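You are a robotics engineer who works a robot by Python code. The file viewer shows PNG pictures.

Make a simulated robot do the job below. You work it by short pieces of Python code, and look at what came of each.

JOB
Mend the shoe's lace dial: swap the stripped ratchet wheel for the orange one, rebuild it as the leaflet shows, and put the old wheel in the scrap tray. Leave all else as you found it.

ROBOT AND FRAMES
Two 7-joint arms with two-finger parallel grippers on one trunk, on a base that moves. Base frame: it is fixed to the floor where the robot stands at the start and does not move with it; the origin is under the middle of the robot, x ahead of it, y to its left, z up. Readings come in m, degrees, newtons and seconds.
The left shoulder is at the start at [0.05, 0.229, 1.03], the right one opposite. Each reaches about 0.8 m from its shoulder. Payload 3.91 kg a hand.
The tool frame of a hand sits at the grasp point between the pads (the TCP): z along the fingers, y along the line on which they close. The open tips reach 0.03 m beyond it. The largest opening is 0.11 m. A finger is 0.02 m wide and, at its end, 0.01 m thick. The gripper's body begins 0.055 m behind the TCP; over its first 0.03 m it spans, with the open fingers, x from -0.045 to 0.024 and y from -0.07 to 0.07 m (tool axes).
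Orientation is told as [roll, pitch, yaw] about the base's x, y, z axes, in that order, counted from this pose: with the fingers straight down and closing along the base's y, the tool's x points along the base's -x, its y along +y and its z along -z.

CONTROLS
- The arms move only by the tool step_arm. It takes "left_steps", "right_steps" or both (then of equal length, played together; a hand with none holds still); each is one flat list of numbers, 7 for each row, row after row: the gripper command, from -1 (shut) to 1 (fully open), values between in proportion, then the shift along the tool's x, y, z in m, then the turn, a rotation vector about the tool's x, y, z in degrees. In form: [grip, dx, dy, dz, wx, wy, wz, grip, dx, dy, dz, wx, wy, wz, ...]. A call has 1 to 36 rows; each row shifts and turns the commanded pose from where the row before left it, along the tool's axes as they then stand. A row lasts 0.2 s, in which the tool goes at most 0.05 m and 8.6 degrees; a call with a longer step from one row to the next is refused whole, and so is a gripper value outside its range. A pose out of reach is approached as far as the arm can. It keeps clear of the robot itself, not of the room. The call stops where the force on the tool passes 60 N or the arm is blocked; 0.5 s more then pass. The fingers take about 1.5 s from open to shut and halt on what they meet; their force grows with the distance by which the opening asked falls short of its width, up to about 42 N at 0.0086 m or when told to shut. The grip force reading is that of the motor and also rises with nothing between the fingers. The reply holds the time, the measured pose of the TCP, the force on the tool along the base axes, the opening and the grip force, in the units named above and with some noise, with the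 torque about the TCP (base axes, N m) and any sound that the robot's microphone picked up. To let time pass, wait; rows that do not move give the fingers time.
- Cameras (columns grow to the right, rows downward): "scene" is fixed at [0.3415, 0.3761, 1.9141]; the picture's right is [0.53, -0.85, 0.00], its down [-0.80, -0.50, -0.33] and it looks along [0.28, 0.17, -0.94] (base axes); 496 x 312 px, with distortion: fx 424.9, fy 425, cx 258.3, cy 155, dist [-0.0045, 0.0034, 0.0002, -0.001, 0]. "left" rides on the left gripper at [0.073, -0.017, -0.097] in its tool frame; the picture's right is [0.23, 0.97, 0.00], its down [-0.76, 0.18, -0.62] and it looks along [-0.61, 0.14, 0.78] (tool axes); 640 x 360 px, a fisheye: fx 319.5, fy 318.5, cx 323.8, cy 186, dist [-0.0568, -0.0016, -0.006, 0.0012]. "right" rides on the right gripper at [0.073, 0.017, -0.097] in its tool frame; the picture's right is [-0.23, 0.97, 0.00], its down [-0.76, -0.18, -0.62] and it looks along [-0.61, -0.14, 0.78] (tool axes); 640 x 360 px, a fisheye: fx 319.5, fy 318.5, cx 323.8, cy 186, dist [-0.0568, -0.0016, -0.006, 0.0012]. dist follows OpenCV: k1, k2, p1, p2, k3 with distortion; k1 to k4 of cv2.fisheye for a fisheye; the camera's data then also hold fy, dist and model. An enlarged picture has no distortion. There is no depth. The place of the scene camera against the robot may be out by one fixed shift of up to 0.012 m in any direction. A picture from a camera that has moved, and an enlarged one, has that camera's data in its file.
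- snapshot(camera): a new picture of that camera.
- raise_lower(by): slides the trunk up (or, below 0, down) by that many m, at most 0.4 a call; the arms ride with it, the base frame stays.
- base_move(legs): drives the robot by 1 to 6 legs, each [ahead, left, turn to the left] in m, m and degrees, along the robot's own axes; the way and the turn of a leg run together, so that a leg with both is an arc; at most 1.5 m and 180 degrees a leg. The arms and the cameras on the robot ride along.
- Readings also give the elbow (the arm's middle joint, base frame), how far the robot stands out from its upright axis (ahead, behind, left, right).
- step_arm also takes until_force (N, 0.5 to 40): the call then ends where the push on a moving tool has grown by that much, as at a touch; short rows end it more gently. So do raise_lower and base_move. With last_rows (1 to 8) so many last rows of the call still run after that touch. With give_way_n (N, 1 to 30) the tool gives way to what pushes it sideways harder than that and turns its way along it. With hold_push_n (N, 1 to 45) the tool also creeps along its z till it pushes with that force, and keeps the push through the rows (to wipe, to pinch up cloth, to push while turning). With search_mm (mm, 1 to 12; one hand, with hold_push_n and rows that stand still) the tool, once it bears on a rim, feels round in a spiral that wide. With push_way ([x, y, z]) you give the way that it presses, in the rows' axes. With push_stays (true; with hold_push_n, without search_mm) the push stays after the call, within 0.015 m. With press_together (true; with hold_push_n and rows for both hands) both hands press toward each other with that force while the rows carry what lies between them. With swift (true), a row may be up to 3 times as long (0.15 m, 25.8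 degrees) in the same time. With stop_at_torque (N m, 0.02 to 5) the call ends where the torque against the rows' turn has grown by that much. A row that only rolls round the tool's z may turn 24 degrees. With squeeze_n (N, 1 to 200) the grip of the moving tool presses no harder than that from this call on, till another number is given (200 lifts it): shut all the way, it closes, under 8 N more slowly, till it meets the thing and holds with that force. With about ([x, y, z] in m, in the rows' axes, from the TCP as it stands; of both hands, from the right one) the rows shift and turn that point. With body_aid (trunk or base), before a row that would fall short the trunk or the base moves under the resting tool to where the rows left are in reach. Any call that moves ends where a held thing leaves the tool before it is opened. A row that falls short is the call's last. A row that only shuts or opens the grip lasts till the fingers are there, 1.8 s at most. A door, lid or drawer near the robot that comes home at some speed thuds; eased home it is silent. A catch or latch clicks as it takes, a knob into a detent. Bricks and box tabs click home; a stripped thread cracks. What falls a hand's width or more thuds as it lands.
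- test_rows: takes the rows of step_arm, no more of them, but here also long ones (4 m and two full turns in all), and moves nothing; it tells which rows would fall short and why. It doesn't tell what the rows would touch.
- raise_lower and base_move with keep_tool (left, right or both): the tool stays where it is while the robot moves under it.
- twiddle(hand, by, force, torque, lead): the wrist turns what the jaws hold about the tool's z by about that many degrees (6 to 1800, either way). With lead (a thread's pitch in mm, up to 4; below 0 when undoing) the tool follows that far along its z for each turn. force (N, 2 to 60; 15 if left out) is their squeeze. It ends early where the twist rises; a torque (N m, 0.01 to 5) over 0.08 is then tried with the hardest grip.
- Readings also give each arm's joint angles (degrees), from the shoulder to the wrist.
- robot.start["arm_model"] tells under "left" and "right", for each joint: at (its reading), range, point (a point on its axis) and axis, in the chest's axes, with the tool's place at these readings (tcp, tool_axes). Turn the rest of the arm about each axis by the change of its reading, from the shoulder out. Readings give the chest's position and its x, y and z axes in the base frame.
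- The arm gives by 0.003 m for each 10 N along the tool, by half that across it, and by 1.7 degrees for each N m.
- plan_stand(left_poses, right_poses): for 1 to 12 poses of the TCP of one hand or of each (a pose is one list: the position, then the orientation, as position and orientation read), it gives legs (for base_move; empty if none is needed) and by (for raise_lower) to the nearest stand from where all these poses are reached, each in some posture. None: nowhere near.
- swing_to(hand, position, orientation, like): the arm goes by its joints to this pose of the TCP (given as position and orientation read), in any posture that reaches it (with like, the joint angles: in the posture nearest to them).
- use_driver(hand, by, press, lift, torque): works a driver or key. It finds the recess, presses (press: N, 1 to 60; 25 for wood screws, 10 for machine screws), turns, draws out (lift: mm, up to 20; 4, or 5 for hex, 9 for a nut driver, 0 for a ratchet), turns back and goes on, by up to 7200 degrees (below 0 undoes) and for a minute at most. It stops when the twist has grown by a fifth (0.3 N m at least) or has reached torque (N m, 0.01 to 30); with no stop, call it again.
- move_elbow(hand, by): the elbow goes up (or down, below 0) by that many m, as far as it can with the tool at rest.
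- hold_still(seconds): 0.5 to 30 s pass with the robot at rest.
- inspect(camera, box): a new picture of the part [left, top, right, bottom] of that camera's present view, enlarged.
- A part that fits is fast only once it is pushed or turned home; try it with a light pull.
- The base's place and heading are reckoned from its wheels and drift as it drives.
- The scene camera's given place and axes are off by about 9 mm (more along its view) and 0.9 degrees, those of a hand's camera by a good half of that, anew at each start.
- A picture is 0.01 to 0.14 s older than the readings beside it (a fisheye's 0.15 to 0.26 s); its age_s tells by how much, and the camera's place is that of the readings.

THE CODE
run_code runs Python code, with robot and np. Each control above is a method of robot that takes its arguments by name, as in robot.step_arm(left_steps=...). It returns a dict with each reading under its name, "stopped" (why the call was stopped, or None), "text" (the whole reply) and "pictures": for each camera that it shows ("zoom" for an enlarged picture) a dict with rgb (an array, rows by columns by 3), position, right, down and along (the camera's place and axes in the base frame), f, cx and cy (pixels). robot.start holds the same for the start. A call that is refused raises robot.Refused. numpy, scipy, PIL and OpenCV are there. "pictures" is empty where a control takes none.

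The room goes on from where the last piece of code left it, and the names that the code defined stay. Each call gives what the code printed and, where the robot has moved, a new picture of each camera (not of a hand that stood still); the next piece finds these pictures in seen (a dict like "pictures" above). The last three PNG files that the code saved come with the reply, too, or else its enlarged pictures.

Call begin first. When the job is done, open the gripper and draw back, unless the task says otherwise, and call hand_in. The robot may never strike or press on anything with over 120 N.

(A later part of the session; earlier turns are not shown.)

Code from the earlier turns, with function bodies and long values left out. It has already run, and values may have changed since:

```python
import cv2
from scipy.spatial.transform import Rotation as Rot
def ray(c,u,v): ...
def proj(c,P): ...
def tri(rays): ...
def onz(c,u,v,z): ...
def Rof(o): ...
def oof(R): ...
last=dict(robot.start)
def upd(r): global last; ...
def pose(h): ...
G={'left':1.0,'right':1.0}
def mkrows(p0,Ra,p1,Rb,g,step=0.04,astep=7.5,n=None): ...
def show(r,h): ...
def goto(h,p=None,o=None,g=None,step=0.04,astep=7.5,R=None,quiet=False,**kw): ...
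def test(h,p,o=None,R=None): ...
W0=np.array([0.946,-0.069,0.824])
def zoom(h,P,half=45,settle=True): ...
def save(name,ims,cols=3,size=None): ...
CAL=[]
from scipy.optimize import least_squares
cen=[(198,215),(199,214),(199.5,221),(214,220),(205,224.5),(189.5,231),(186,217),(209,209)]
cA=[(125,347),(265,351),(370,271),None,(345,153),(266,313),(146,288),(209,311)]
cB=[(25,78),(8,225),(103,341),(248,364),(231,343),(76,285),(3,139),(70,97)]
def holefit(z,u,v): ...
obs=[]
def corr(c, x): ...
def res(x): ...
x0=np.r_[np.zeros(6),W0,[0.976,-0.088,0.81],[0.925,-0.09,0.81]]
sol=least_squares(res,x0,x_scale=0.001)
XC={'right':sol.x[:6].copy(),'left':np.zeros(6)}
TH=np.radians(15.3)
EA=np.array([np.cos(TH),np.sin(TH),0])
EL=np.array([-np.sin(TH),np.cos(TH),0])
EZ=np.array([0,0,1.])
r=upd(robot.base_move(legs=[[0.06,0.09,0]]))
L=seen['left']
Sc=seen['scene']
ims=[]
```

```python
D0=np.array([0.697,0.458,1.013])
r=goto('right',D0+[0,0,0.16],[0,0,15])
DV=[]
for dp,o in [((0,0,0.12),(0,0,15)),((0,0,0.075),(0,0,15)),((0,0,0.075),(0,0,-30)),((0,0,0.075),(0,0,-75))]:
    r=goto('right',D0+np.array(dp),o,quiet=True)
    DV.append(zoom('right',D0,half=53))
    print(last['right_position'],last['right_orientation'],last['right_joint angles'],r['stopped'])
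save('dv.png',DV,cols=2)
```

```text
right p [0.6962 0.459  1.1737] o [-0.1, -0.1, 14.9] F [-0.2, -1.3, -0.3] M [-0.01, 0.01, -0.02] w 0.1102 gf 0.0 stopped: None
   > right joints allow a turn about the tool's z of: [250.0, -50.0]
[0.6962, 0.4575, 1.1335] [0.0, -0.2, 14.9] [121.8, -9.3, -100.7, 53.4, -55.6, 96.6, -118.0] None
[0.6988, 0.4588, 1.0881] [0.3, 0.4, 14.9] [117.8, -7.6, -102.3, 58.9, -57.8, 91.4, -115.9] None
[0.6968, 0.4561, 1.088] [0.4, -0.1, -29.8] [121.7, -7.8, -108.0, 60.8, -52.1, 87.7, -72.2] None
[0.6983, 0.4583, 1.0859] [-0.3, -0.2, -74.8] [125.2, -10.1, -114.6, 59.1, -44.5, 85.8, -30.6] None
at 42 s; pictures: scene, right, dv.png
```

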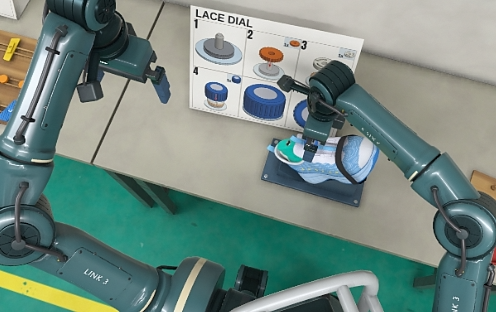

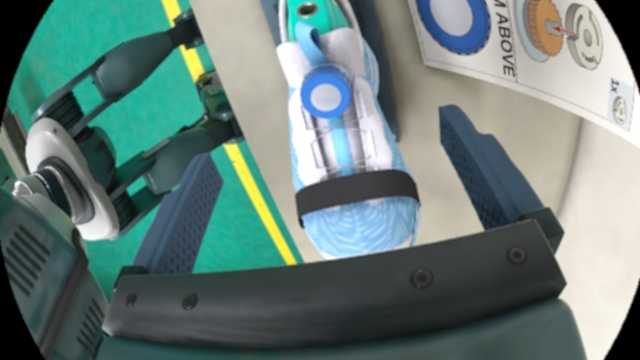

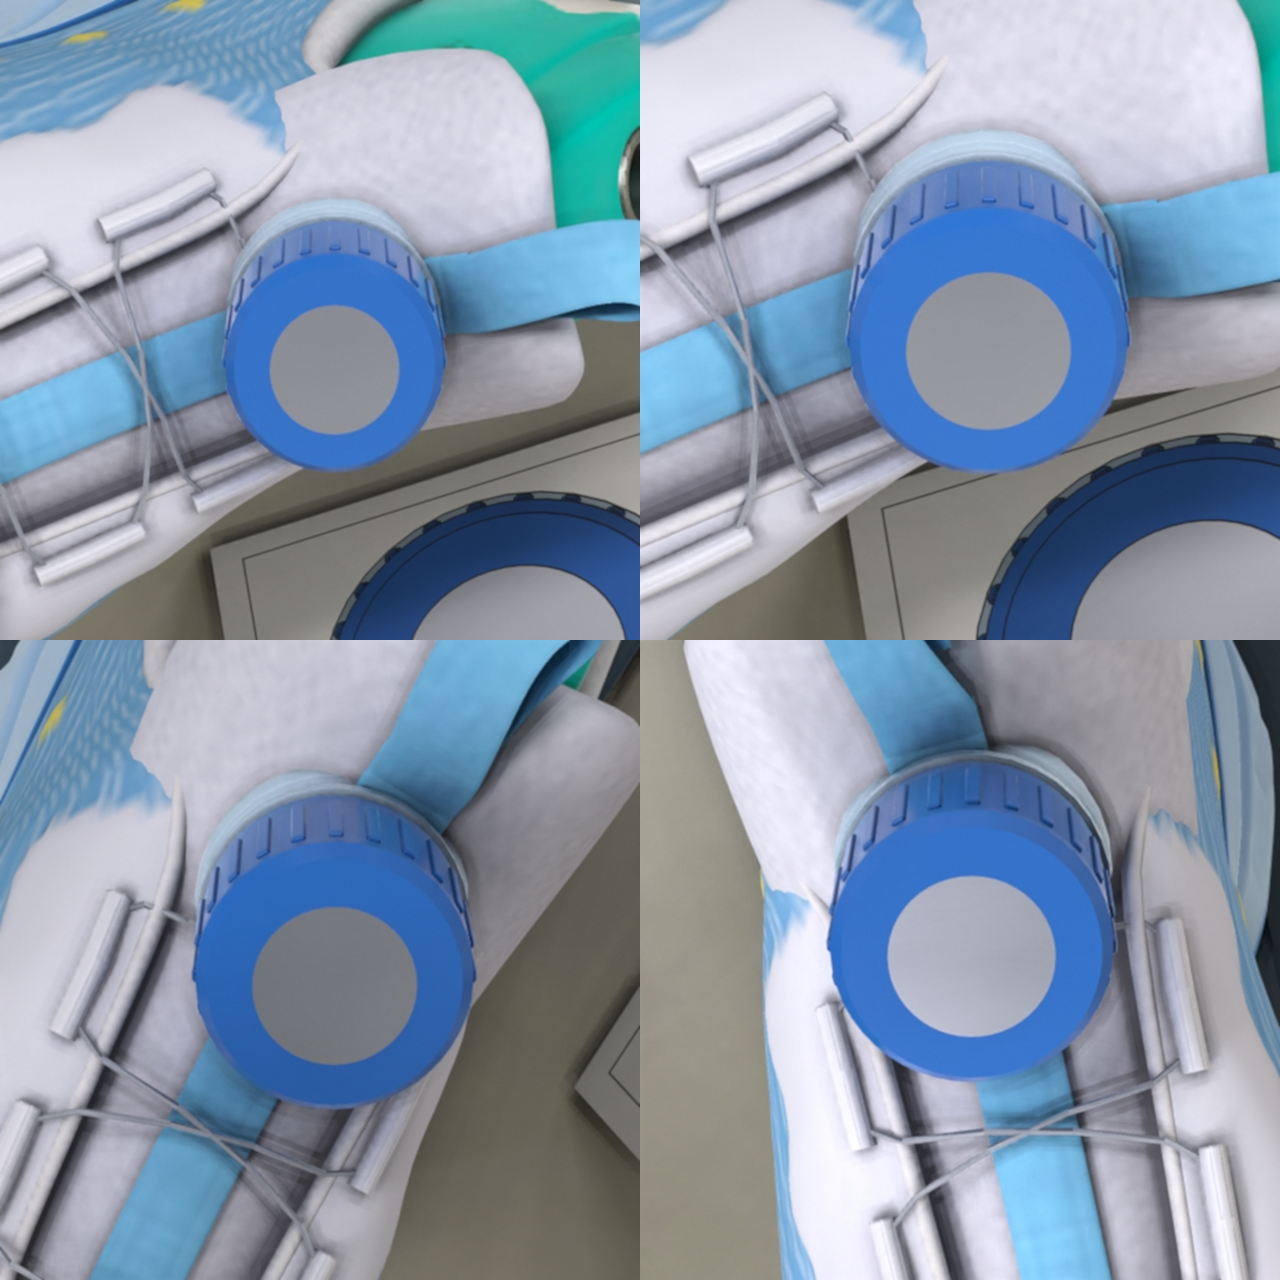

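```python
from scipy.ndimage import map_coordinates,gaussian_filter
def C(z): return corr(z,XC[z['hand']]) if z.get('hand') in XC else z
def edgepts(s,u,v,r0,r1,sign=1,angs=None):
    pts=[]
    for a in (np.linspace(0,2*np.pi,60,endpoint=False) if angs is None else np.radians(angs)):
        rr=np.arange(r0,r1,0.25)
        p=map_coordinates(s,[v+rr*np.sin(a),u+rr*np.cos(a)],order=1)
        k=np.argmax(sign*np.gradient(p)); pts.append((u+rr[k]*np.cos(a),v+rr[k]*np.sin(a)))
    return np.array(pts)
def circfit(views,c0,r0,free_n=True,fix_r=False,fix_z=False):
    RY=[[ray(C(z),*p) for p in pts] for z,pts in views]
    O=np.array([o for l in RY for o,d in l]);Dd=np.array([d for l in RY for o,d in l])
    def f(x):
        n=np.array([x[4],x[5],1.]) if free_n else EZ
        n=n/np.linalg.norm(n)
        c=np.array([x[0],x[1],c0[2] if fix_z else x[2]])
        t=((c-O)@n)/(Dd@n);P=O+Dd*t[:,None]
        return (np.linalg.norm(P-c,axis=1)-(r0 if fix_r else x[3]))*1000
    s=least_squares(f,np.r_[c0,r0,0,0],loss='soft_l1',f_scale=0.3,x_scale=[1e-3]*4+[.01,.01])
    return s.x,np.std(f(s.x))
views=[]
for z,(u,v,rr) in zip(DV,[(335,370,65),(348,351,81),(335,345,81),(332,316,82)]):
    im=z['rgb'].astype(float);s=gaussian_filter(im[...,2]-im[...,0],1)
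    pts=edgepts(s,u,v,rr-15,rr+15);views.append((z,pts))
    x,e=circfit([(z,pts)],D0,0.009,fix_r=True);print(x.round(4),e)
x,e=circfit(views,D0,0.009);print(x.round(4),e)
x,e=circfit(views,D0,0.009,free_n=False);print(x.round(4),e)
DC=x[:3].copy()
print('cap dia',np.linalg.norm(onz(C(DV[3]),188,312,DC[2]-0.002)-onz(C(DV[3]),475,305,DC[2]-0.002)))
```

```text
[ 0.6988  0.4594  1.0114  0.0064  0.0061 -0.0023] 0.022544323060176633
[ 0.6984  0.4601  1.0107 -0.0082  0.0039 -0.006 ] 0.016952382954122918
[ 6.9840e-01  4.5870e-01  1.0107e+00 -8.9000e-03 -5.1000e-03 -1.0000e-03] 0.020144657206475566
[ 6.9720e-01  4.6090e-01  1.0107e+00  2.1900e-02 -4.1000e-03  8.0000e-04] 0.019904674051027336
[ 0.698   0.4599  1.012   0.009  -0.015   0.0774] 0.7488803613284494
[0.698  0.4598 1.0119 0.009  0.     0.    ] 0.7573609861157948
cap dia 0.030783854362231345
at 42 s; pictures: none, as the robot has not moved
```

```python
DC=np.array([0.698,0.4598,1.011])
CAMP={'left':np.array([0.073,-0.017,-0.097]),'right':np.array([0.073,0.017,-0.097])}
def camtool(h,u,v):
    p,R=pose(h);f=robot.snapshot(camera=h)['pictures'][h]
    o,d=ray(f,u,v);return R.T@d
dl=camtool('left',325,100);print(dl)
def lookpose(target,dirn,dist,up):
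    # dirn: unit vector from target to camera; tool x as near 'up' as can be
    los=-dirn
    a=dl;b=np.array([1.,0,0]);b=b-a*(a@b);b/=np.linalg.norm(b)
    B=up-los*(los@up);B/=np.linalg.norm(B)
    R=np.stack([los,B,np.cross(los,B)],1)@np.stack([a,b,np.cross(a,b)],1).T
    return target+dirn*dist-R@CAMP['left'],R
def dirv(az,el):
    az,el=np.radians([az,el]);return np.cos(el)*(np.cos(az)*EL-np.sin(az)*EA)+np.sin(el)*EZ
for az in (20,35):
    p,R=lookpose(DC-[0,0,0.01],dirv(az,12),0.29,-EZ)
    print(p,oof(R),'tips',p+R@[0,0.06,0.03],p+R@[0,-0.06,0.03]);test('left',p,R=R)
```

```text
[-0.37853305  0.09345895  0.92085729]
[0.61054924 0.5956304  1.06637157] [ -5.79517632 -55.75715391 -54.7       ] tips [0.67394654 0.60415024 1.04616774] [0.57072252 0.54333648 1.05298584]
every row is in reach
[0.57837356 0.56836817 1.06637157] [ -5.79517632 -55.75715391 -39.7       ] tips [0.63740555 0.59300613 1.04616774] [0.55343856 0.50754821 1.05298584]
every row is in reach
at 42 s; pictures: scene
```

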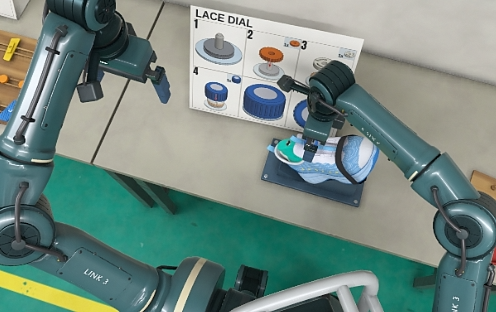

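```python
pL,RL=lookpose(DC-[0,0,0.01],dirv(25,12),0.29,-EZ)
r=goto('left',pL+dirv(25,50)*0.10,R=RL)
print(r['left_joint angles'],r['left_elbow'])
```

```text
left p [0.5569 0.6351 1.1433] o [-5.4, -56.2, -49.9] F [-0.4, -0.4, -0.3] M [0.0, -0.03, -0.03] w 0.1098 gf 0.0 stopped: None
   > left joints allow a turn about the tool's z of: [130.0, -210.0]
[-4.3, 89.0, 30.1, 111.4, 139.3, -74.1, -41.5] [0.1969, 0.7821, 1.1224]
at 44 s; pictures: scene, left
```

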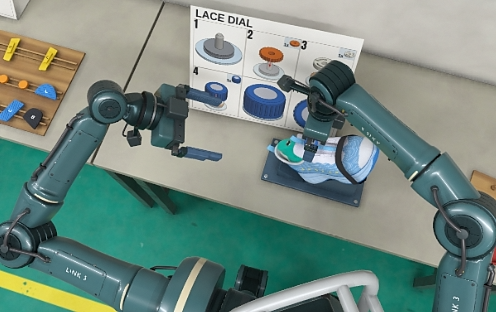

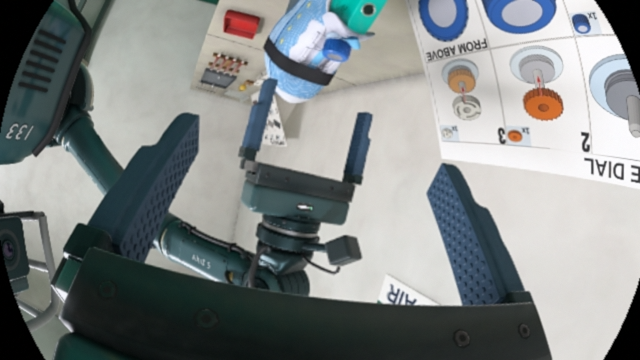

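```python
LF=[robot.inspect(camera='left',box=b)['pictures']['zoom']['rgb'][::-1,::-1] for b in ([425,55,500,130],[505,55,580,130])]
r=goto('left',pL,R=RL,step=0.02)
def gcmd(w): return float(np.clip(w/0.055-1,-1,1))
def grip(h,w,n=3,**kw):
    G[h]=gcmd(w)
    r=upd(robot.step_arm(**{h+'_steps':[G[h],0,0,0,0,0,0]*n},**kw));show(r,h);return r
r=grip('right',0.046)
def side(P=None,half=40):
    z=zoom('left',DC+[0,0,-0.003] if P is None else P,half=half,settle=False);return z
def up(z): return np.ascontiguousarray(z['rgb'][::-1,::-1])
s=side(DC+[0,0,0.02],half=70)
save('s.png',LF+[up(s)],cols=3)
```

```text
left p [0.598  0.5889 1.0656] o [-6.1, -55.6, -49.5] F [0.2, -0.8, -0.5] M [0.02, -0.03, -0.01] w 0.1098 gf 0.1 stopped: None
   > left joints allow a turn about the tool's z of: [120.0, -240.0]
right p [0.6983 0.4584 1.0858] o [-0.3, -0.2, -74.8] F [0.8, 0.3, -0.3] M [0.02, 0.02, -0.01] w 0.0455 gf 0.0 stopped: None
   > right joints allow a turn about the tool's z of: [140.0, -150.0]
at 48 s; pictures: scene, right, left, s.png
```

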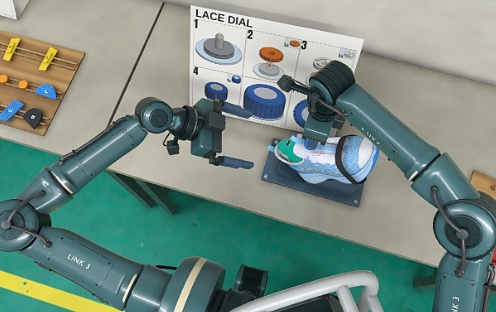

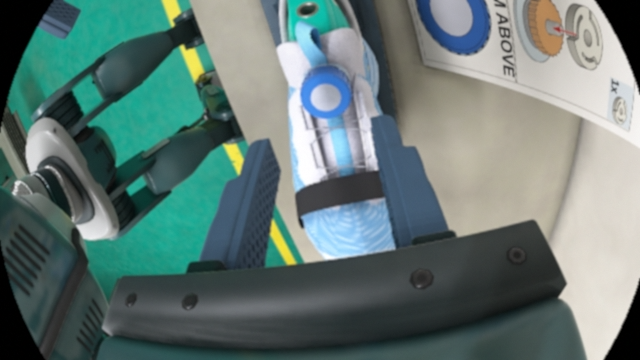

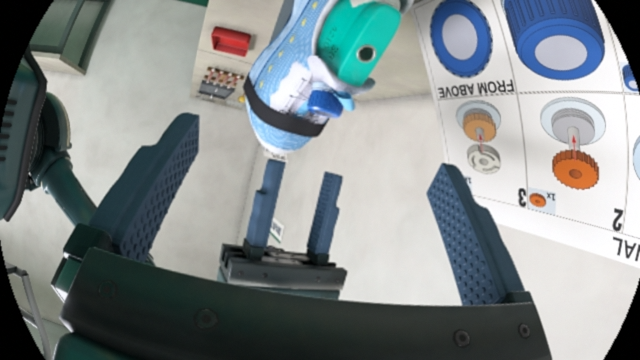

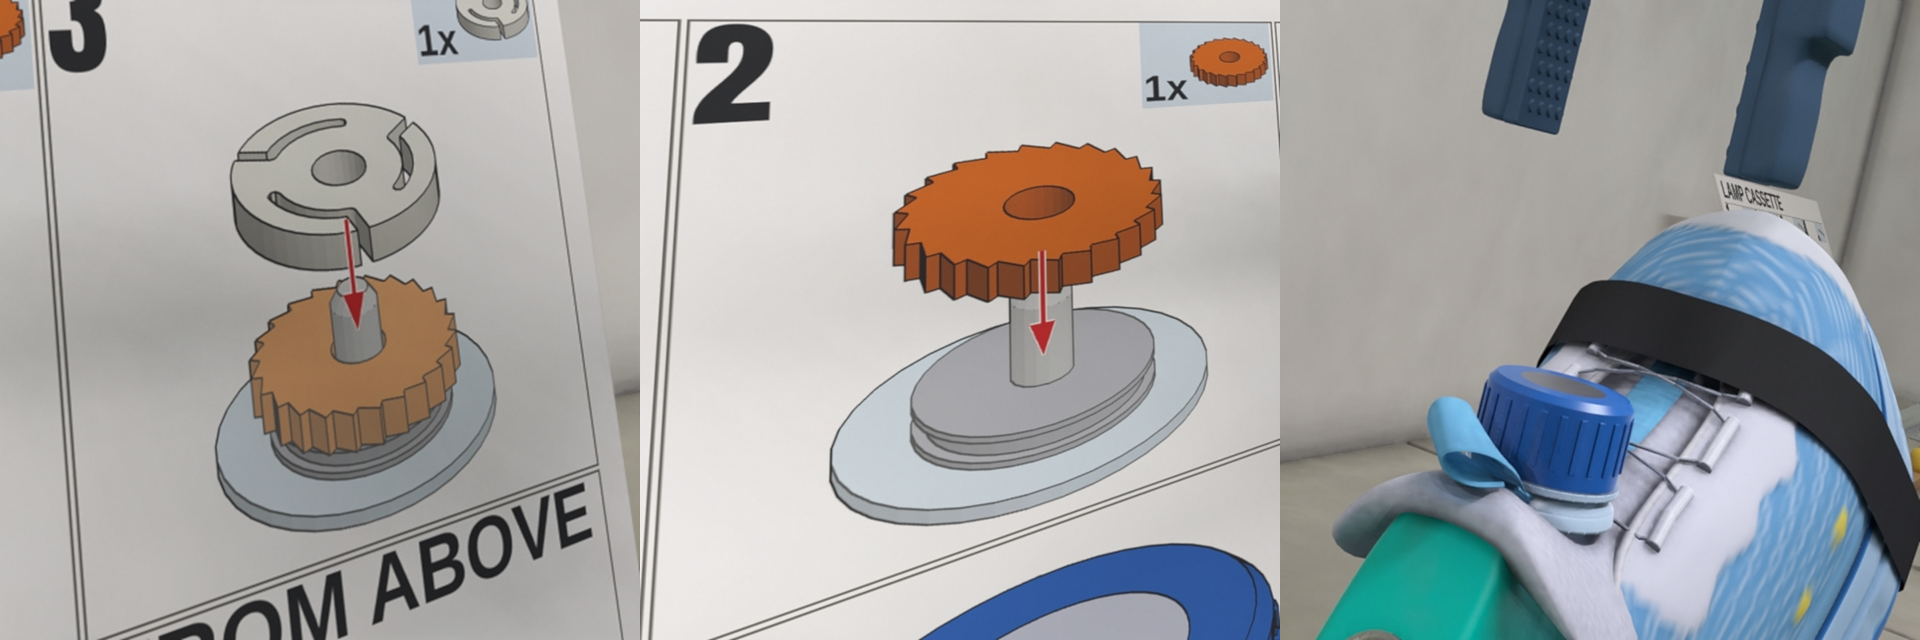

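```python
def virt(z,T,halfmm=25,N=640,upv=EZ,grid=False):
    c=C(z);o=np.array(c['position']);a=np.array(T)-o;d=np.linalg.norm(a);a/=d
    rt=np.cross(a,upv);rt/=np.linalg.norm(rt);dn=np.cross(a,rt)
    g=(np.arange(N)-N/2)/(N/2)*halfmm/1000
    X,Y=np.meshgrid(g,g);P=np.array(T)+X[...,None]*rt+Y[...,None]*dn
    uv=proj(c,P.reshape(-1,3)).reshape(N,N,2).astype(np.float32)
    im=cv2.remap(np.ascontiguousarray(z['rgb']),uv[...,0],uv[...,1],cv2.INTER_CUBIC)
    return dict(rgb=im,position=o,right=rt,down=dn,along=a,f=d/(halfmm/1000)*N/2,cx=N/2,cy=N/2)
def mark(z,pts,col=(255,0,0),r=2,im=None):
    im=np.ascontiguousarray(z['rgb']).copy() if im is None else im
    for p in np.atleast_2d(proj(C(z),pts)): cv2.circle(im,(int(round(p[0])),int(round(p[1]))),r,col,-1)
    return im
def circ(c,r,n=36,R=np.eye(3)):
    a=np.linspace(0,2*np.pi,n,endpoint=False);return np.array(c)+np.stack([r*np.cos(a),r*np.sin(a),0*a],1)@R.T
def tips(h='right',w=None):
    p,R=pose(h);w=last[h+'_grip_width'] if w is None else w
    return np.array([p+R@[x,s*w/2,0.03] for s in (-1,1) for x in (-0.007,0,0.007)])
p,R=pose('right')
z=zoom('right',p+R@[0,0,0.03],half=80)
s=side(DC+[0,0,0.02],half=70)
v=virt(s,DC+[0,0,0.02],50)
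im=mark(v,tips());im=mark(v,circ(DC,0.009),(0,255,0),1,im)
save('s.png',[mark(z,tips()),im],cols=2)
```

```text
at 48 s; pictures: scene, s.png
```

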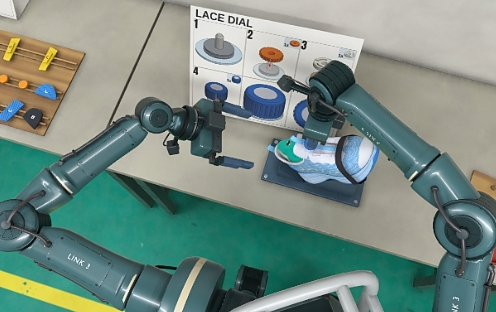

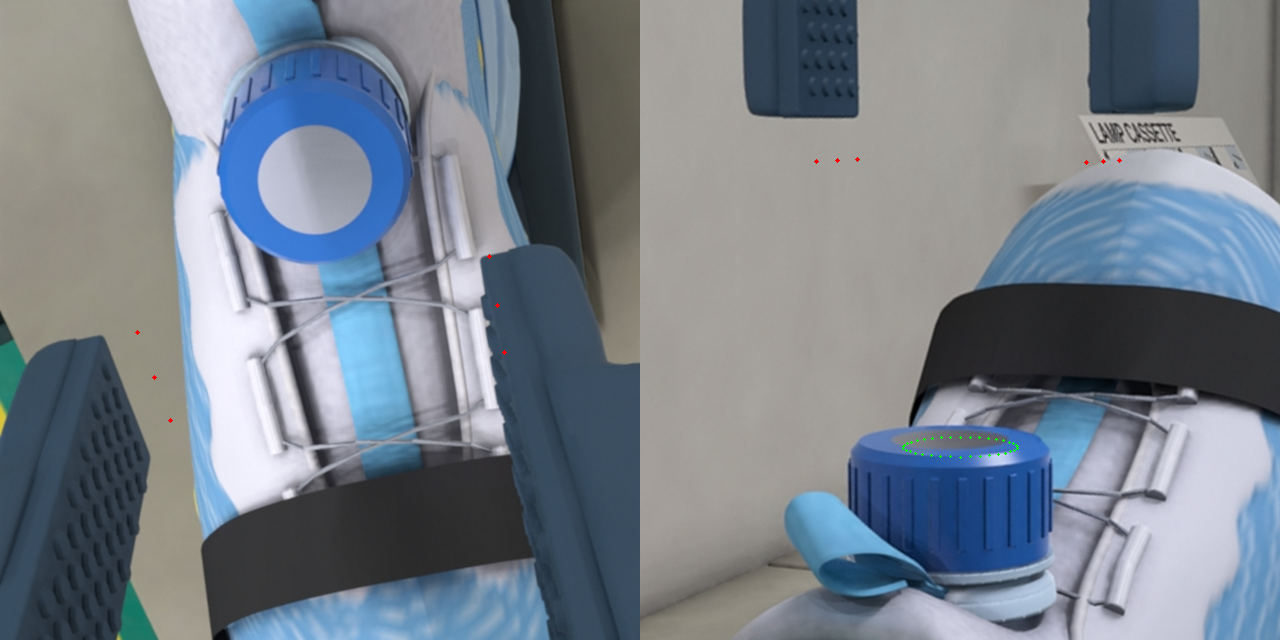

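```python
def toolray(z,u,v):
    o,d=ray(C(z),u,v);return z['tR'].T@(o-z['tp']),z['tR'].T@d
o1,d1=toolray(z,103,337);o2,d2=toolray(z,483,258);o3,d3=toolray(z,150,460)
print(o1)
for zt in (0.022,0.024,0.026,0.028,0.03):
    print(zt,[(o+d*(zt-o[2])/d[2]).round(4) for o,d in ((o1,d1),(o2,d2),(o3,d3))])
# side view, using the cap top as the local reference
v0=v
a=ray(v,954-640,440); print('cap top seen from the side', a[0]+a[1]*((DC-a[0])@a[1])-DC)
for uv,(o,d) in (((798-640,117),(o2,d2)),((1091-640,110),(o1,d1))):
    P,e=tri([ray(v,*uv),(z['tp']+z['tR']@o,z['tR']@d)]);print(z['tR'].T@(P-z['tp']),e)
```

```text
[ 0.07480298  0.01614316 -0.10157418]
0.022 [array([ 0.0114, -0.0246,  0.022 ]), array([0.011 , 0.0217, 0.022 ]), array([-0.0074, -0.0248,  0.022 ])]
0.024 [array([ 0.0104, -0.0252,  0.024 ]), array([0.01  , 0.0217, 0.024 ]), array([-0.0087, -0.0255,  0.024 ])]
0.026 [array([ 0.0094, -0.0259,  0.026 ]), array([0.009 , 0.0218, 0.026 ]), array([-0.0101, -0.0261,  0.026 ])]
0.028 [array([ 0.0084, -0.0265,  0.028 ]), array([0.0079, 0.0219, 0.028 ]), array([-0.0114, -0.0268,  0.028 ])]
0.03 [array([ 0.0073, -0.0272,  0.03  ]), array([0.0069, 0.022 , 0.03  ]), array([-0.0127, -0.0275,  0.03  ])]
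cap top seen from the side [0.00083007 0.0004803  0.00098966]
[0.01108002 0.02244438 0.02291897] [0.0009, 0.0009]
[ 0.01107847 -0.02487475  0.02254477] [0.0001, 0.0001]
at 48 s; pictures: none, as the robot has not moved
```

```python
ZT=0.0235; GC=np.array([0.001,-0.0016,0])
OD=[0,0,-75]
def tcp_for(P,o=OD): return np.array(P)-Rof(o)@(GC+[0,0,ZT])   # P: wanted point midway between the tips
def capfit(z,guess):
    u,v=proj(C(z),guess);rr=np.linalg.norm(proj(C(z),guess+0.009*np.array(z['right']))-[u,v])
    im=z['rgb'].astype(float);s=gaussian_filter(im[...,2]-im[...,0],1)
    pts=edgepts(s,u,v,rr*0.55,rr*1.4)
    x,e=circfit([(z,pts)],guess,0.009,fix_r=True,free_n=False)
    return x[:3],e
def intool(z,P): return z['tR'].T@(P-z['tp'])
r=goto('right',tcp_for(DC+[0,0,0.010]),OD,step=0.015)
z=zoom('right',DC,half=60);P,e=capfit(z,DC);print(P,e,intool(z,P),last['right_position'],tcp_for(DC+[0,0,0.010]))
s=side(DC+[0,0,0.0],half=45)
save('s.png',[z,virt(s,DC,30)],cols=2)
```

```text
right p [0.6992 0.4582 1.0466] o [0.1, -0.2, -75.2] F [0.1, -0.4, -0.4] M [0.03, -0.01, -0.01] w 0.0455 gf 0.0 stopped: None
   > right joints allow a turn about the tool's z of: [130.0, -150.0]
[0.6989227  0.45964256 1.01141396] 0.019352895419974366 [ 1.64951870e-03 -3.25029165e-05  3.53832151e-02] [0.6993, 0.4581, 1.0468] [0.6998043  0.45924818 1.0445    ]
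at 50 s; pictures: scene, right, s.png
```

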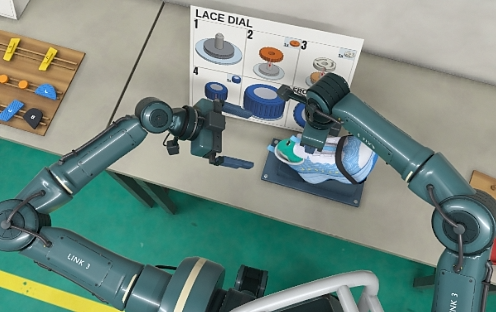

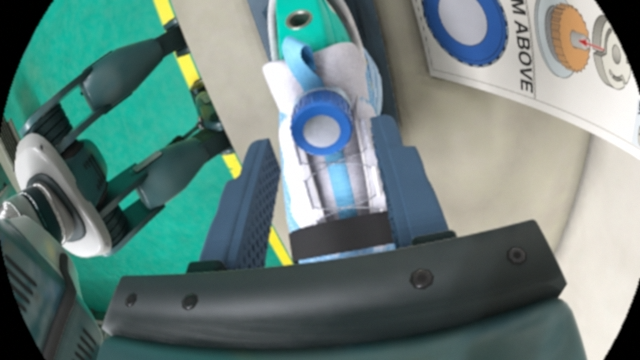

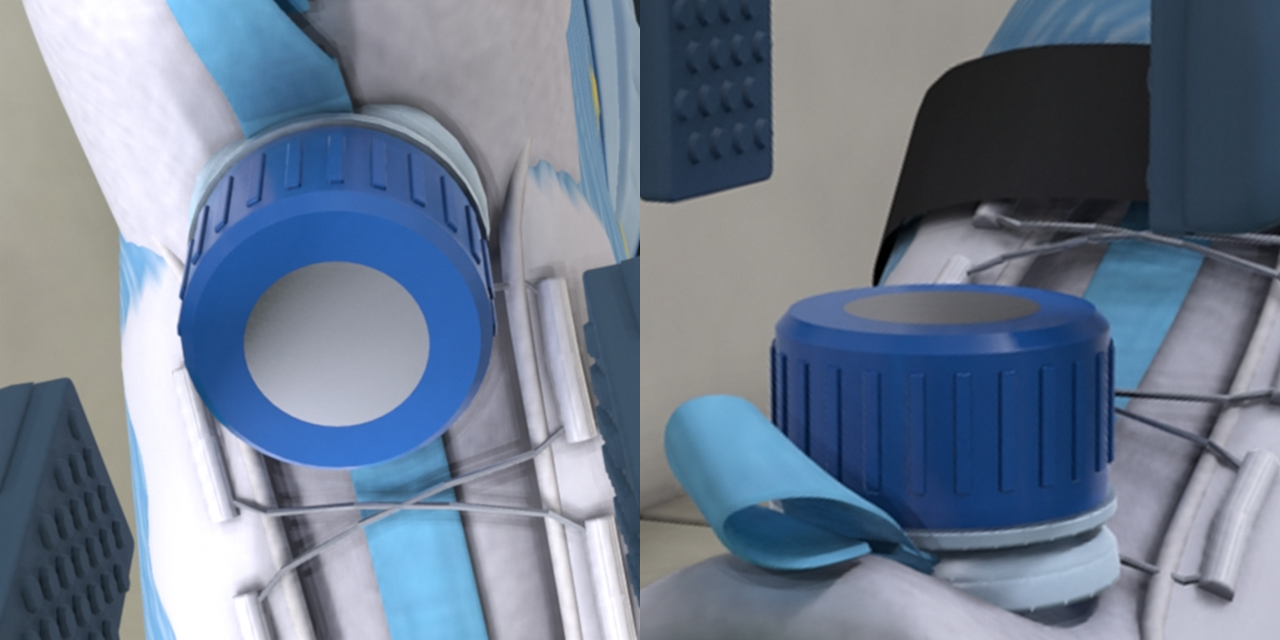

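```python
def rel(h,d=(0,0,0),w=(0,0,0),n=None,step=0.005,tail=0,quiet=False,**kw):
    d=np.array(d,float);w=np.array(w,float)
    if n is None: n=max(1,int(np.ceil(np.linalg.norm(d)/step)),int(np.ceil(np.linalg.norm(w)/5)))
    rows=[G[h]]+[float(x) for x in np.r_[d/n,w/n]]
    r=upd(robot.step_arm(**{h+'_steps':rows*n+[G[h],0,0,0,0,0,0]*tail},**kw))
    if not quiet: show(r,h)
    return r
def still(h='right',t=0.8):
    r=upd(robot.hold_still(seconds=t));show(r,h);return r
r=rel('right',(0.0006,0.0016,0))
r=rel('right',(0,0,0.025),until_force=4)
z=zoom('right',DC,half=60);P,e=capfit(z,DC);print(P,e,intool(z,P).round(4),last['right_position'])
s=side(DC+[0,0,0.0],half=45)
save('s.png',[z,virt(s,DC,30)],cols=2)
```

```text
right p [0.6993 0.4594 1.047 ] o [0.1, -0.1, -75.2] F [0.1, -0.3, 0.5] M [-0.02, 0.0, -0.02] w 0.0455 gf 0.0 stopped: None
   > right joints allow a turn about the tool's z of: [130.0, -150.0]
right p [0.7014 0.4588 1.0204] o [0.1, -0.1, -75.2] F [-0.2, 0.1, 0.3] M [-0.03, -0.01, 0.01] w 0.0455 gf 0.1 stopped: None
   > right joints allow a turn about the tool's z of: [130.0, -150.0]
[0.69775705 0.45973836 1.01168377] 0.013333386172392242 [ 0.0018 -0.0033  0.0088] [0.7014, 0.4589, 1.0205]
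at 52 s; pictures: scene, right, s.png
```

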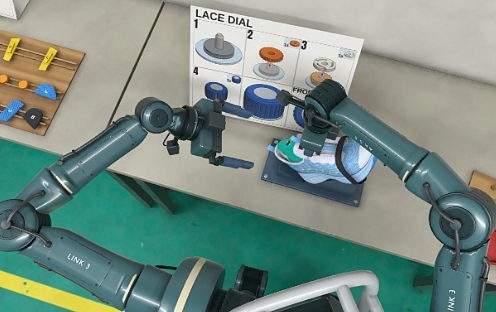

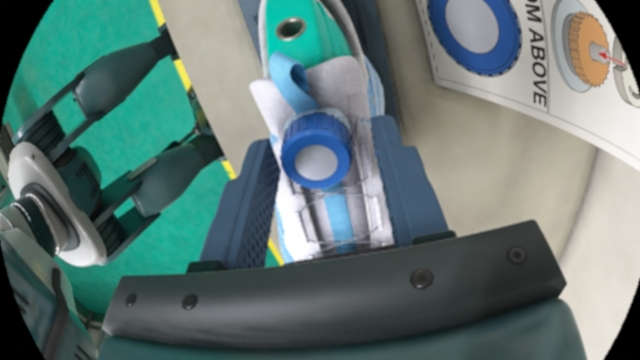

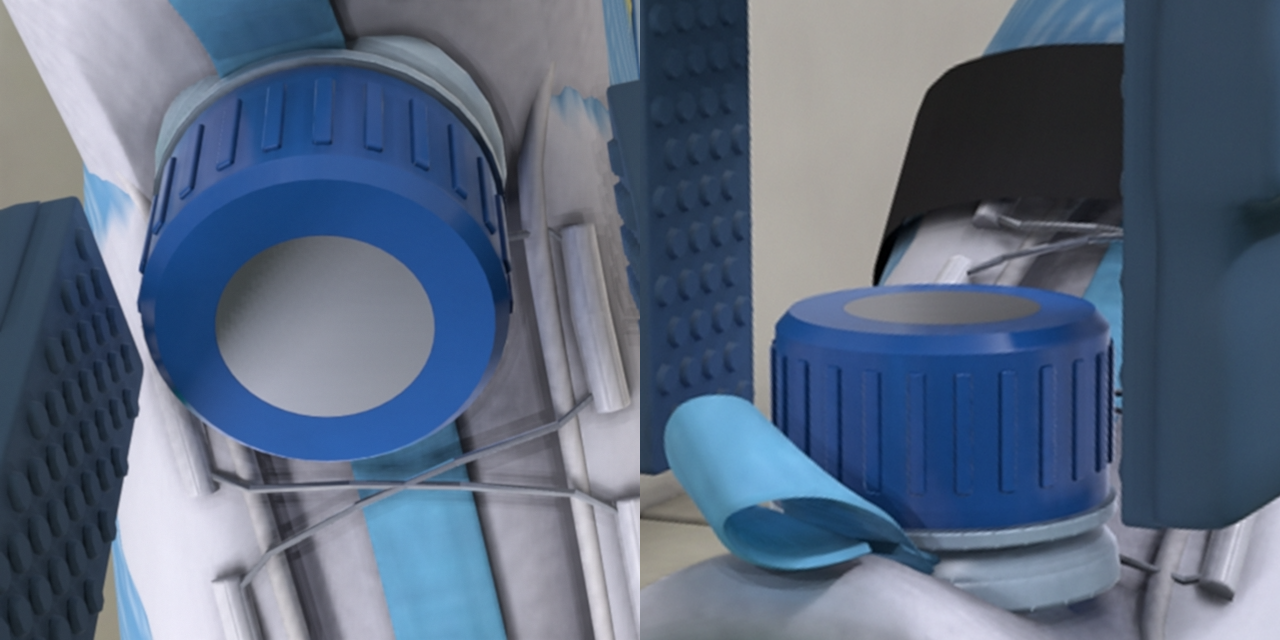

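```python
for i in range(3):
    dy=intool(z,P)[1]-GC[1]; dx=intool(z,P)[0]-GC[0]
    if abs(dy)<0.0004 and abs(dx)<0.001: break
    r=rel('right',(dx,dy,-0.0005 if i==0 else 0),quiet=True)
    z=zoom('right',DC,half=60);P,e=capfit(z,DC);print(P.round(4),intool(z,P).round(4),last['right_position'])
G['right']=-1
r=upd(robot.step_arm(right_steps=[-1,0,0,0,0,0,0]*4,squeeze_n=20));show(r,'right')
still()
z=zoom('right',DC,half=60);P,e=capfit(z,DC);print(P.round(4),intool(z,P).round(4),last['right_position'])
s=side(DC+[0,0,0.0],half=45)
save('s.png',[z,virt(s,DC,30)],cols=2)
```

```text
[0.6976 0.4598 1.0114] [-0.001  -0.0015  0.0102] [0.6988, 0.4612, 1.0216]
[0.6981 0.4592 1.0105] [ 0.0027 -0.0005  0.0116] [0.6992, 0.4567, 1.0221]
[0.6979 0.4603 1.0106] [ 0.0011 -0.0006  0.0094] [0.6988, 0.4594, 1.02]
right p [0.7006 0.4598 1.0209] o [-0.2, -0.2, -75.1] F [-1.2, 0.6, 0.2] M [0.0, 0.03, 0.0] w 0.0301 gf 20.3 stopped: None
   > right joints allow a turn about the tool's z of: [130.0, -150.0]
   > heard: pop
right p [0.7006 0.4598 1.0209] o [-0.2, -0.2, -75.1] F [-0.4, 0.0, 0.2] M [0.0, 0.0, -0.01] w 0.0301 gf 20.3 stopped: None
[0.6992 0.4604 1.0107] [ 0.0009 -0.0011  0.0102] [0.7006, 0.4598, 1.0209]
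at 59 s; pictures: scene, right, s.png
```

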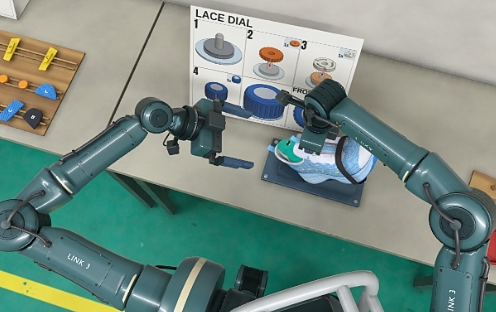

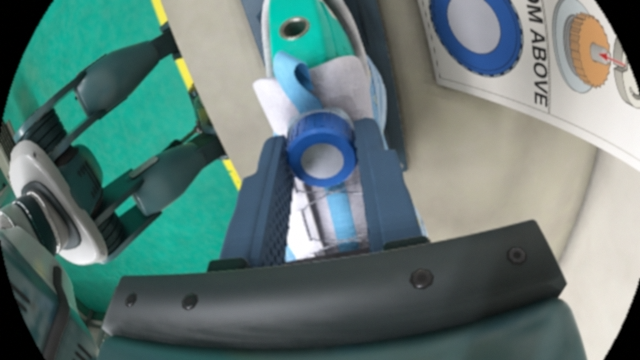

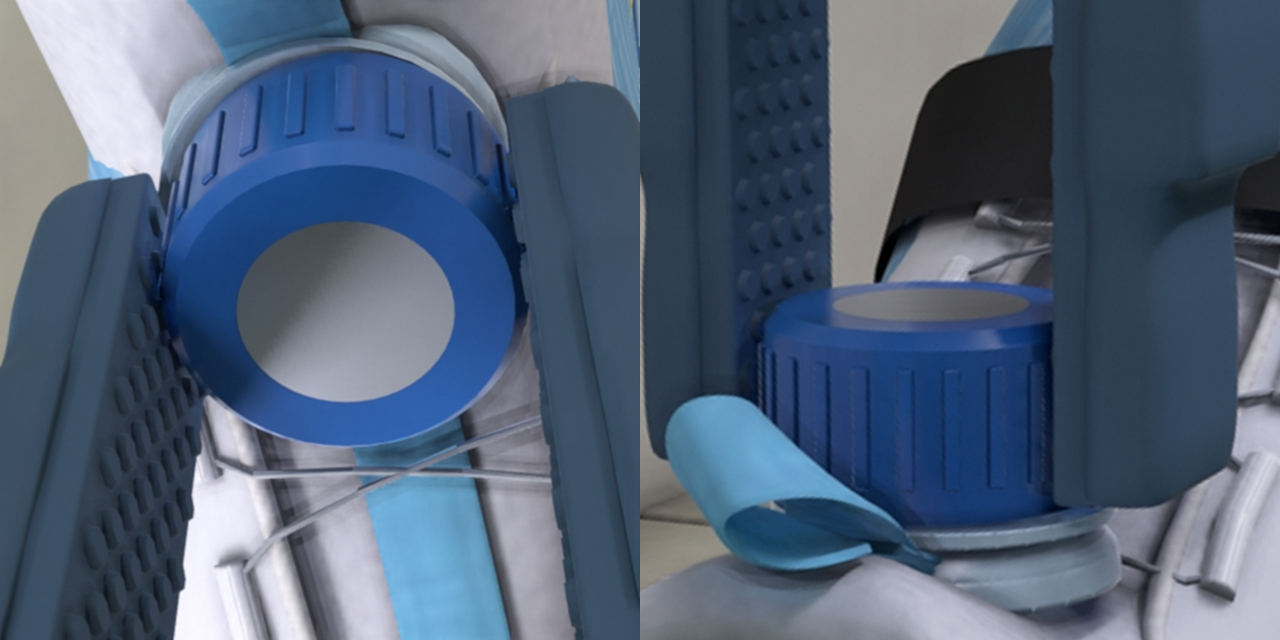

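```python
CAPT=intool(z,P).copy(); CAPZ=z
r=rel('right',(0,-0.0005,-0.008),step=0.002,until_force=12)
s1=side(DC+[0,0,0.0],half=45)
save('s.png',[virt(s1,DC,30)],cols=2)
```

```text
right p [0.6994 0.4592 1.0279] o [-0.2, -0.2, -75.1] F [0.4, -0.3, -0.5] M [-0.04, 0.01, -0.02] w 0.0301 gf 20.3 stopped: None
   > right joints allow a turn about the tool's z of: [130.0, -150.0]
at 60 s; pictures: scene, right, s.png
```

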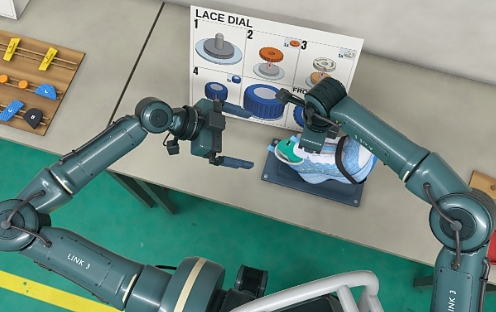

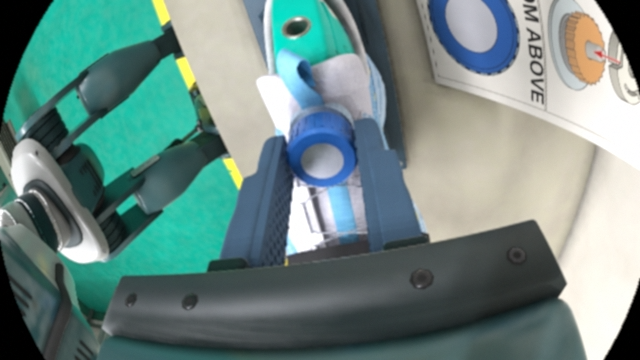

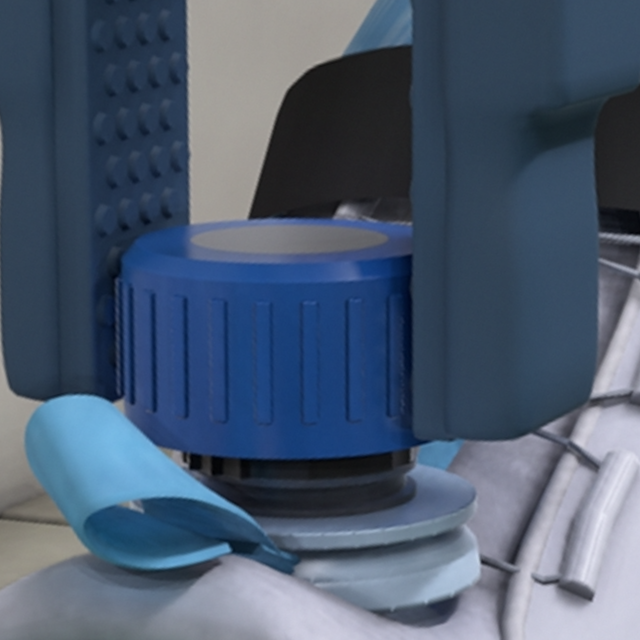

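```python
r=rel('right',(0,0,-0.024),step=0.003,until_force=8)
s1=side(DC+[0,0,0.005],half=50)
z=zoom('right',DC-[0,0,0.0],half=60)
save('s.png',[z,virt(s1,DC+[0,0,0.005],35)],cols=2)
```

```text
right p [0.7    0.4588 1.0531] o [-0.2, -0.1, -75.1] F [-0.4, 0.1, 0.5] M [-0.02, 0.0, 0.02] w 0.0301 gf 20.0 stopped: None
   > right joints allow a turn about the tool's z of: [130.0, -150.0]
at 63 s; pictures: scene, right, s.png
```

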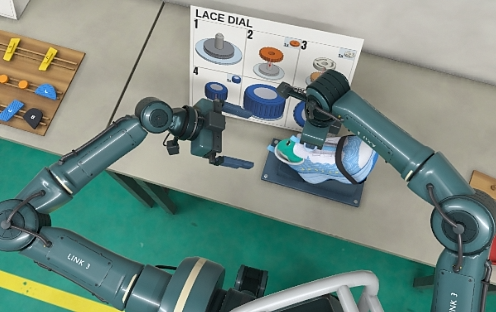

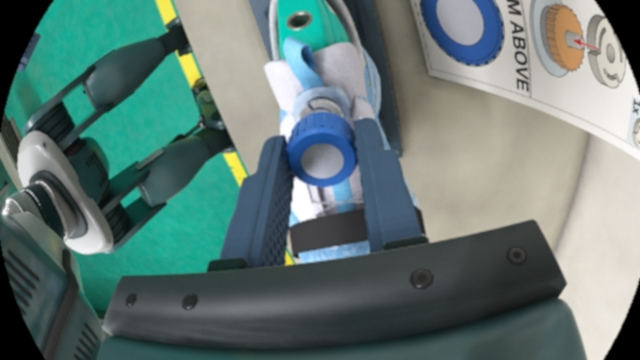

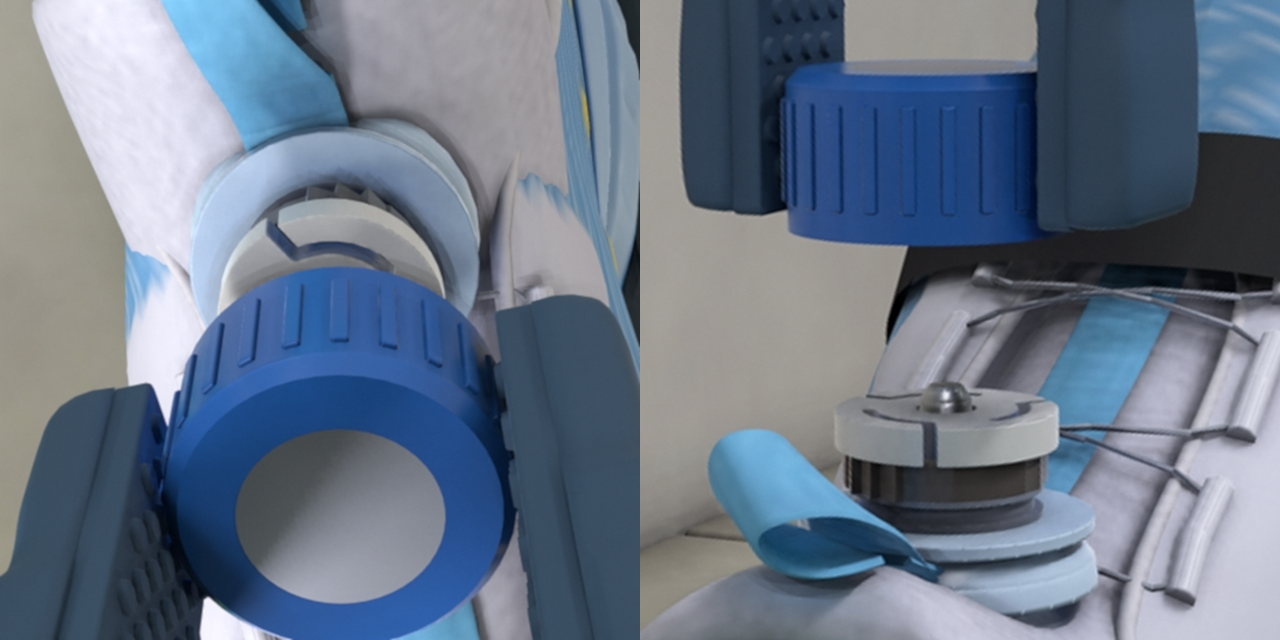

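```python
SIDE0=s1
r=goto('right',[0.70,0.459,1.15],OD,step=0.025)
ST0=zoom('right',DC-[0,0,0.005],half=53)
OB=[0,0,-85]
test('right',[0.90,0.05,1.12],OB)
r=goto('right',[0.90,0.05,1.12],OB)
r=goto('right',[0.935,0.05,0.93],OB,step=0.03)
z=zoom('right',[0.938,0.02,0.815],half=80)
save('s.png',[ST0,z],cols=2)
```

```text
right p [0.6987 0.4582 1.1526] o [-0.1, -0.2, -75.1] F [-0.2, -0.3, -0.9] M [0.02, 0.03, 0.0] w 0.0301 gf 20.2 stopped: None
   > right joints allow a turn about the tool's z of: [150.0, -140.0]
every row is in reach
right p [0.9004 0.0528 1.118 ] o [0.5, 0.2, -85.0] F [-0.1, 1.1, 0.1] M [-0.04, 0.01, 0.0] w 0.0301 gf 20.8 stopped: None
   > right joints allow a turn about the tool's z of: [240.0, -110.0]
right p [0.934  0.0507 0.9283] o [0.0, 0.2, -84.7] F [-0.6, 0.1, -0.1] M [-0.02, 0.0, 0.02] w 0.0301 gf 20.2 stopped: None
   > right joints allow a turn about the tool's z of: [240.0, -100.0]
at 70 s; pictures: scene, right, s.png
```

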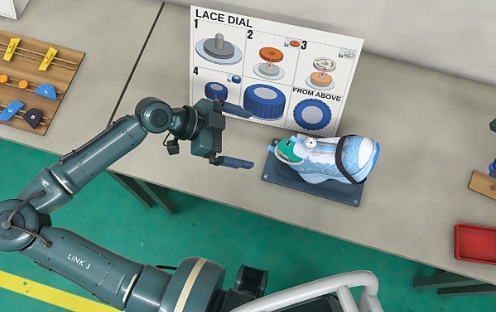

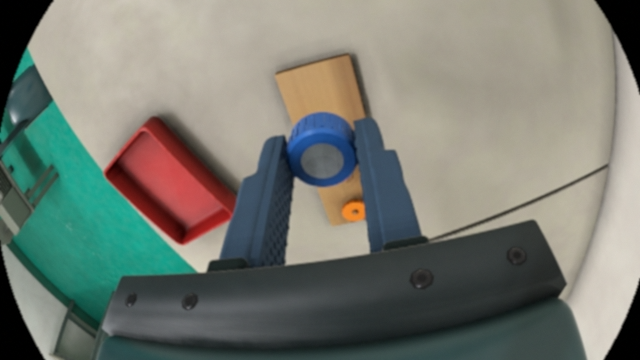

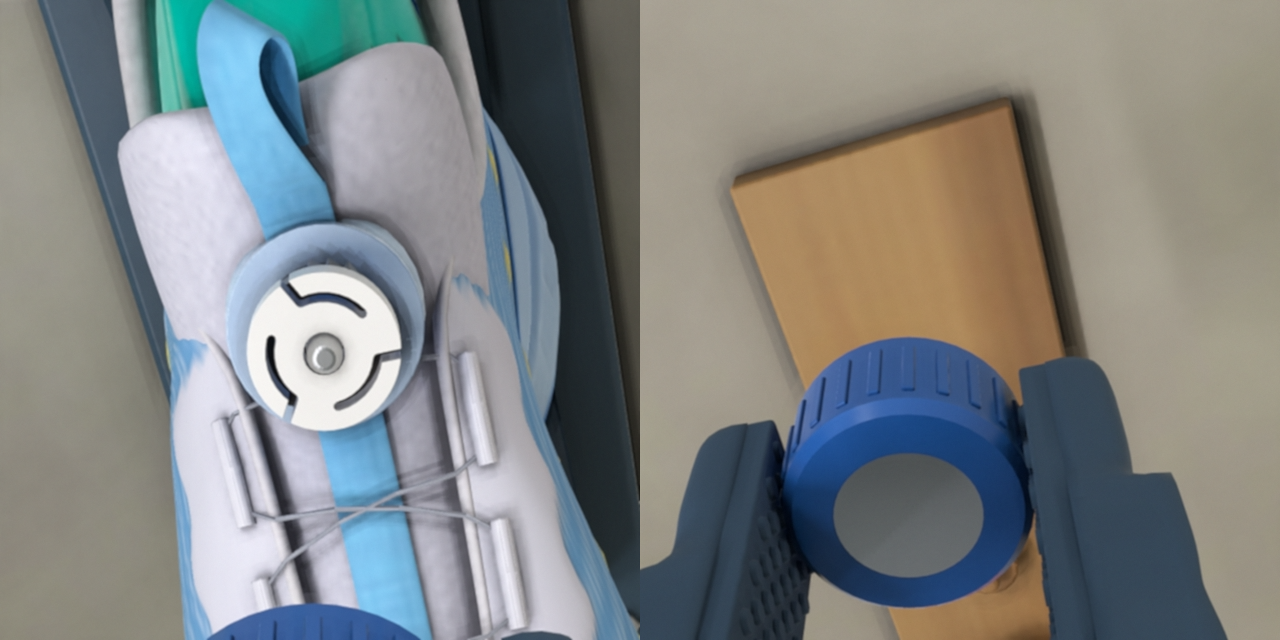

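```python
c1=onz(C(z),94,188,0.810);c2=onz(C(z),368,106,0.810);print(c1,c2,np.linalg.norm(c1-c2))
e=(c2-c1)/np.linalg.norm(c2-c1);n=np.array([e[1],-e[0],0]);print(e,n)
CP=(c1+c2)/2+n*0.026;print(CP)
# cap bottom is at tool z = 0.0102+0.018
tg=CP+[0,0,0.012]-Rof(OB)@(CAPT+[0,0,0.018])
r=goto('right',tg,OB,step=0.015)
r=rel('right',(0,0,0.02),step=0.0015,until_force=2.5)
still()
z=zoom('right',CP+[0,0,0.015],half=70);save('s.png',[z])
```

```text
[0.89923398 0.05923445 0.81      ] [0.95337489 0.06656634 0.81      ] 0.05463510438116571
[0.99095463 0.13419733 0.        ] [ 0.13419733 -0.99095463  0.        ]
[0.92979356 0.03713558 0.81      ]
right p [0.9319 0.0343 0.8495] o [-0.5, 0.0, -84.9] F [0.0, -0.2, -0.5] M [0.01, 0.04, 0.02] w 0.0301 gf 19.9 stopped: None
   > right joints allow a turn about the tool's z of: [240.0, -100.0]
right p [0.9326 0.0347 0.8393] o [-0.4, 0.0, -84.9] F [-0.4, -0.1, 0.2] M [0.01, -0.01, -0.01] w 0.0301 gf 20.4 stopped: stopped in row 10 (right hand): the force on the tool changed by as much as was asked; the commanded pose now lies on the row's line, as far along as the tool got
   > right joints allow a turn about the tool's z of: [240.0, -100.0]
   > stopped in row 10 (right hand): the force on the tool changed by as much as was asked; the commanded pose now lies on the row's line, as far along as the tool got
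right p [0.9319 0.0339 0.8403] o [-0.4, 0.0, -84.9] F [0.5, -0.3, 0.9] M [0.03, -0.01, 0.02] w 0.0301 gf 20.4 stopped: None
at 75 s; pictures: scene, right, s.png
```

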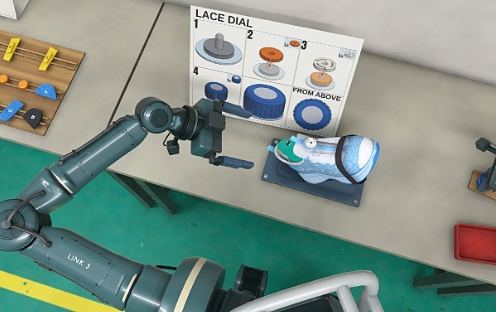

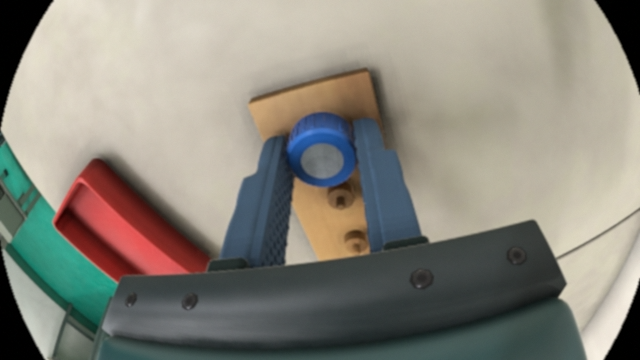

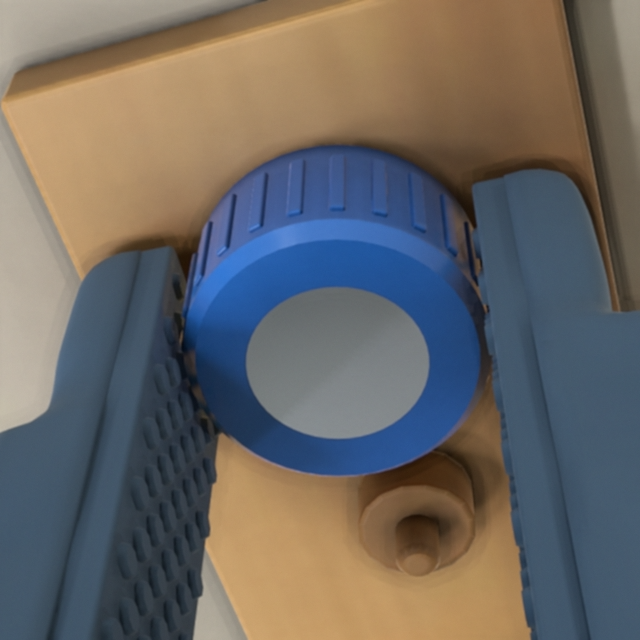

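```python
r=upd(robot.step_arm(right_steps=[-1,0,0,0,0,0,0]*5,hold_push_n=2));show(r,'right')
r=grip('right',0.044)
r=rel('right',(0,0,-0.03),step=0.01)
B=[]
r=goto('right',[0.938,-0.01,0.885],OB,step=0.02)
B.append(zoom('right',[0.938,-0.0,0.82],half=90))
save('s.png',B)
```

```text
right p [0.9319 0.0339 0.8402] o [-0.4, 0.0, -84.9] F [-0.7, -0.8, 1.8] M [0.01, 0.0, -0.03] w 0.0301 gf 20.0 stopped: None
   > right joints allow a turn about the tool's z of: [240.0, -100.0]
right p [0.9305 0.0333 0.838 ] o [-0.4, 0.0, -84.9] F [-0.2, 0.5, 0.4] M [0.02, 0.01, 0.02] w 0.0442 gf 0.0 stopped: None
   > right joints allow a turn about the tool's z of: [240.0, -100.0]
right p [0.9296 0.0358 0.87  ] o [-0.3, 0.0, -84.9] F [-0.7, -0.3, -0.3] M [0.02, -0.03, 0.01] w 0.0442 gf 0.0 stopped: None
   > right joints allow a turn about the tool's z of: [240.0, -100.0]
right p [ 0.9387 -0.0104  0.8834] o [0.2, -0.2, -84.9] F [-0.3, -0.6, -0.8] M [-0.04, -0.01, 0.01] w 0.0442 gf 0.1 stopped: None
   > right joints allow a turn about the tool's z of: [250.0, -100.0]
at 80 s; pictures: scene, right, s.png
```

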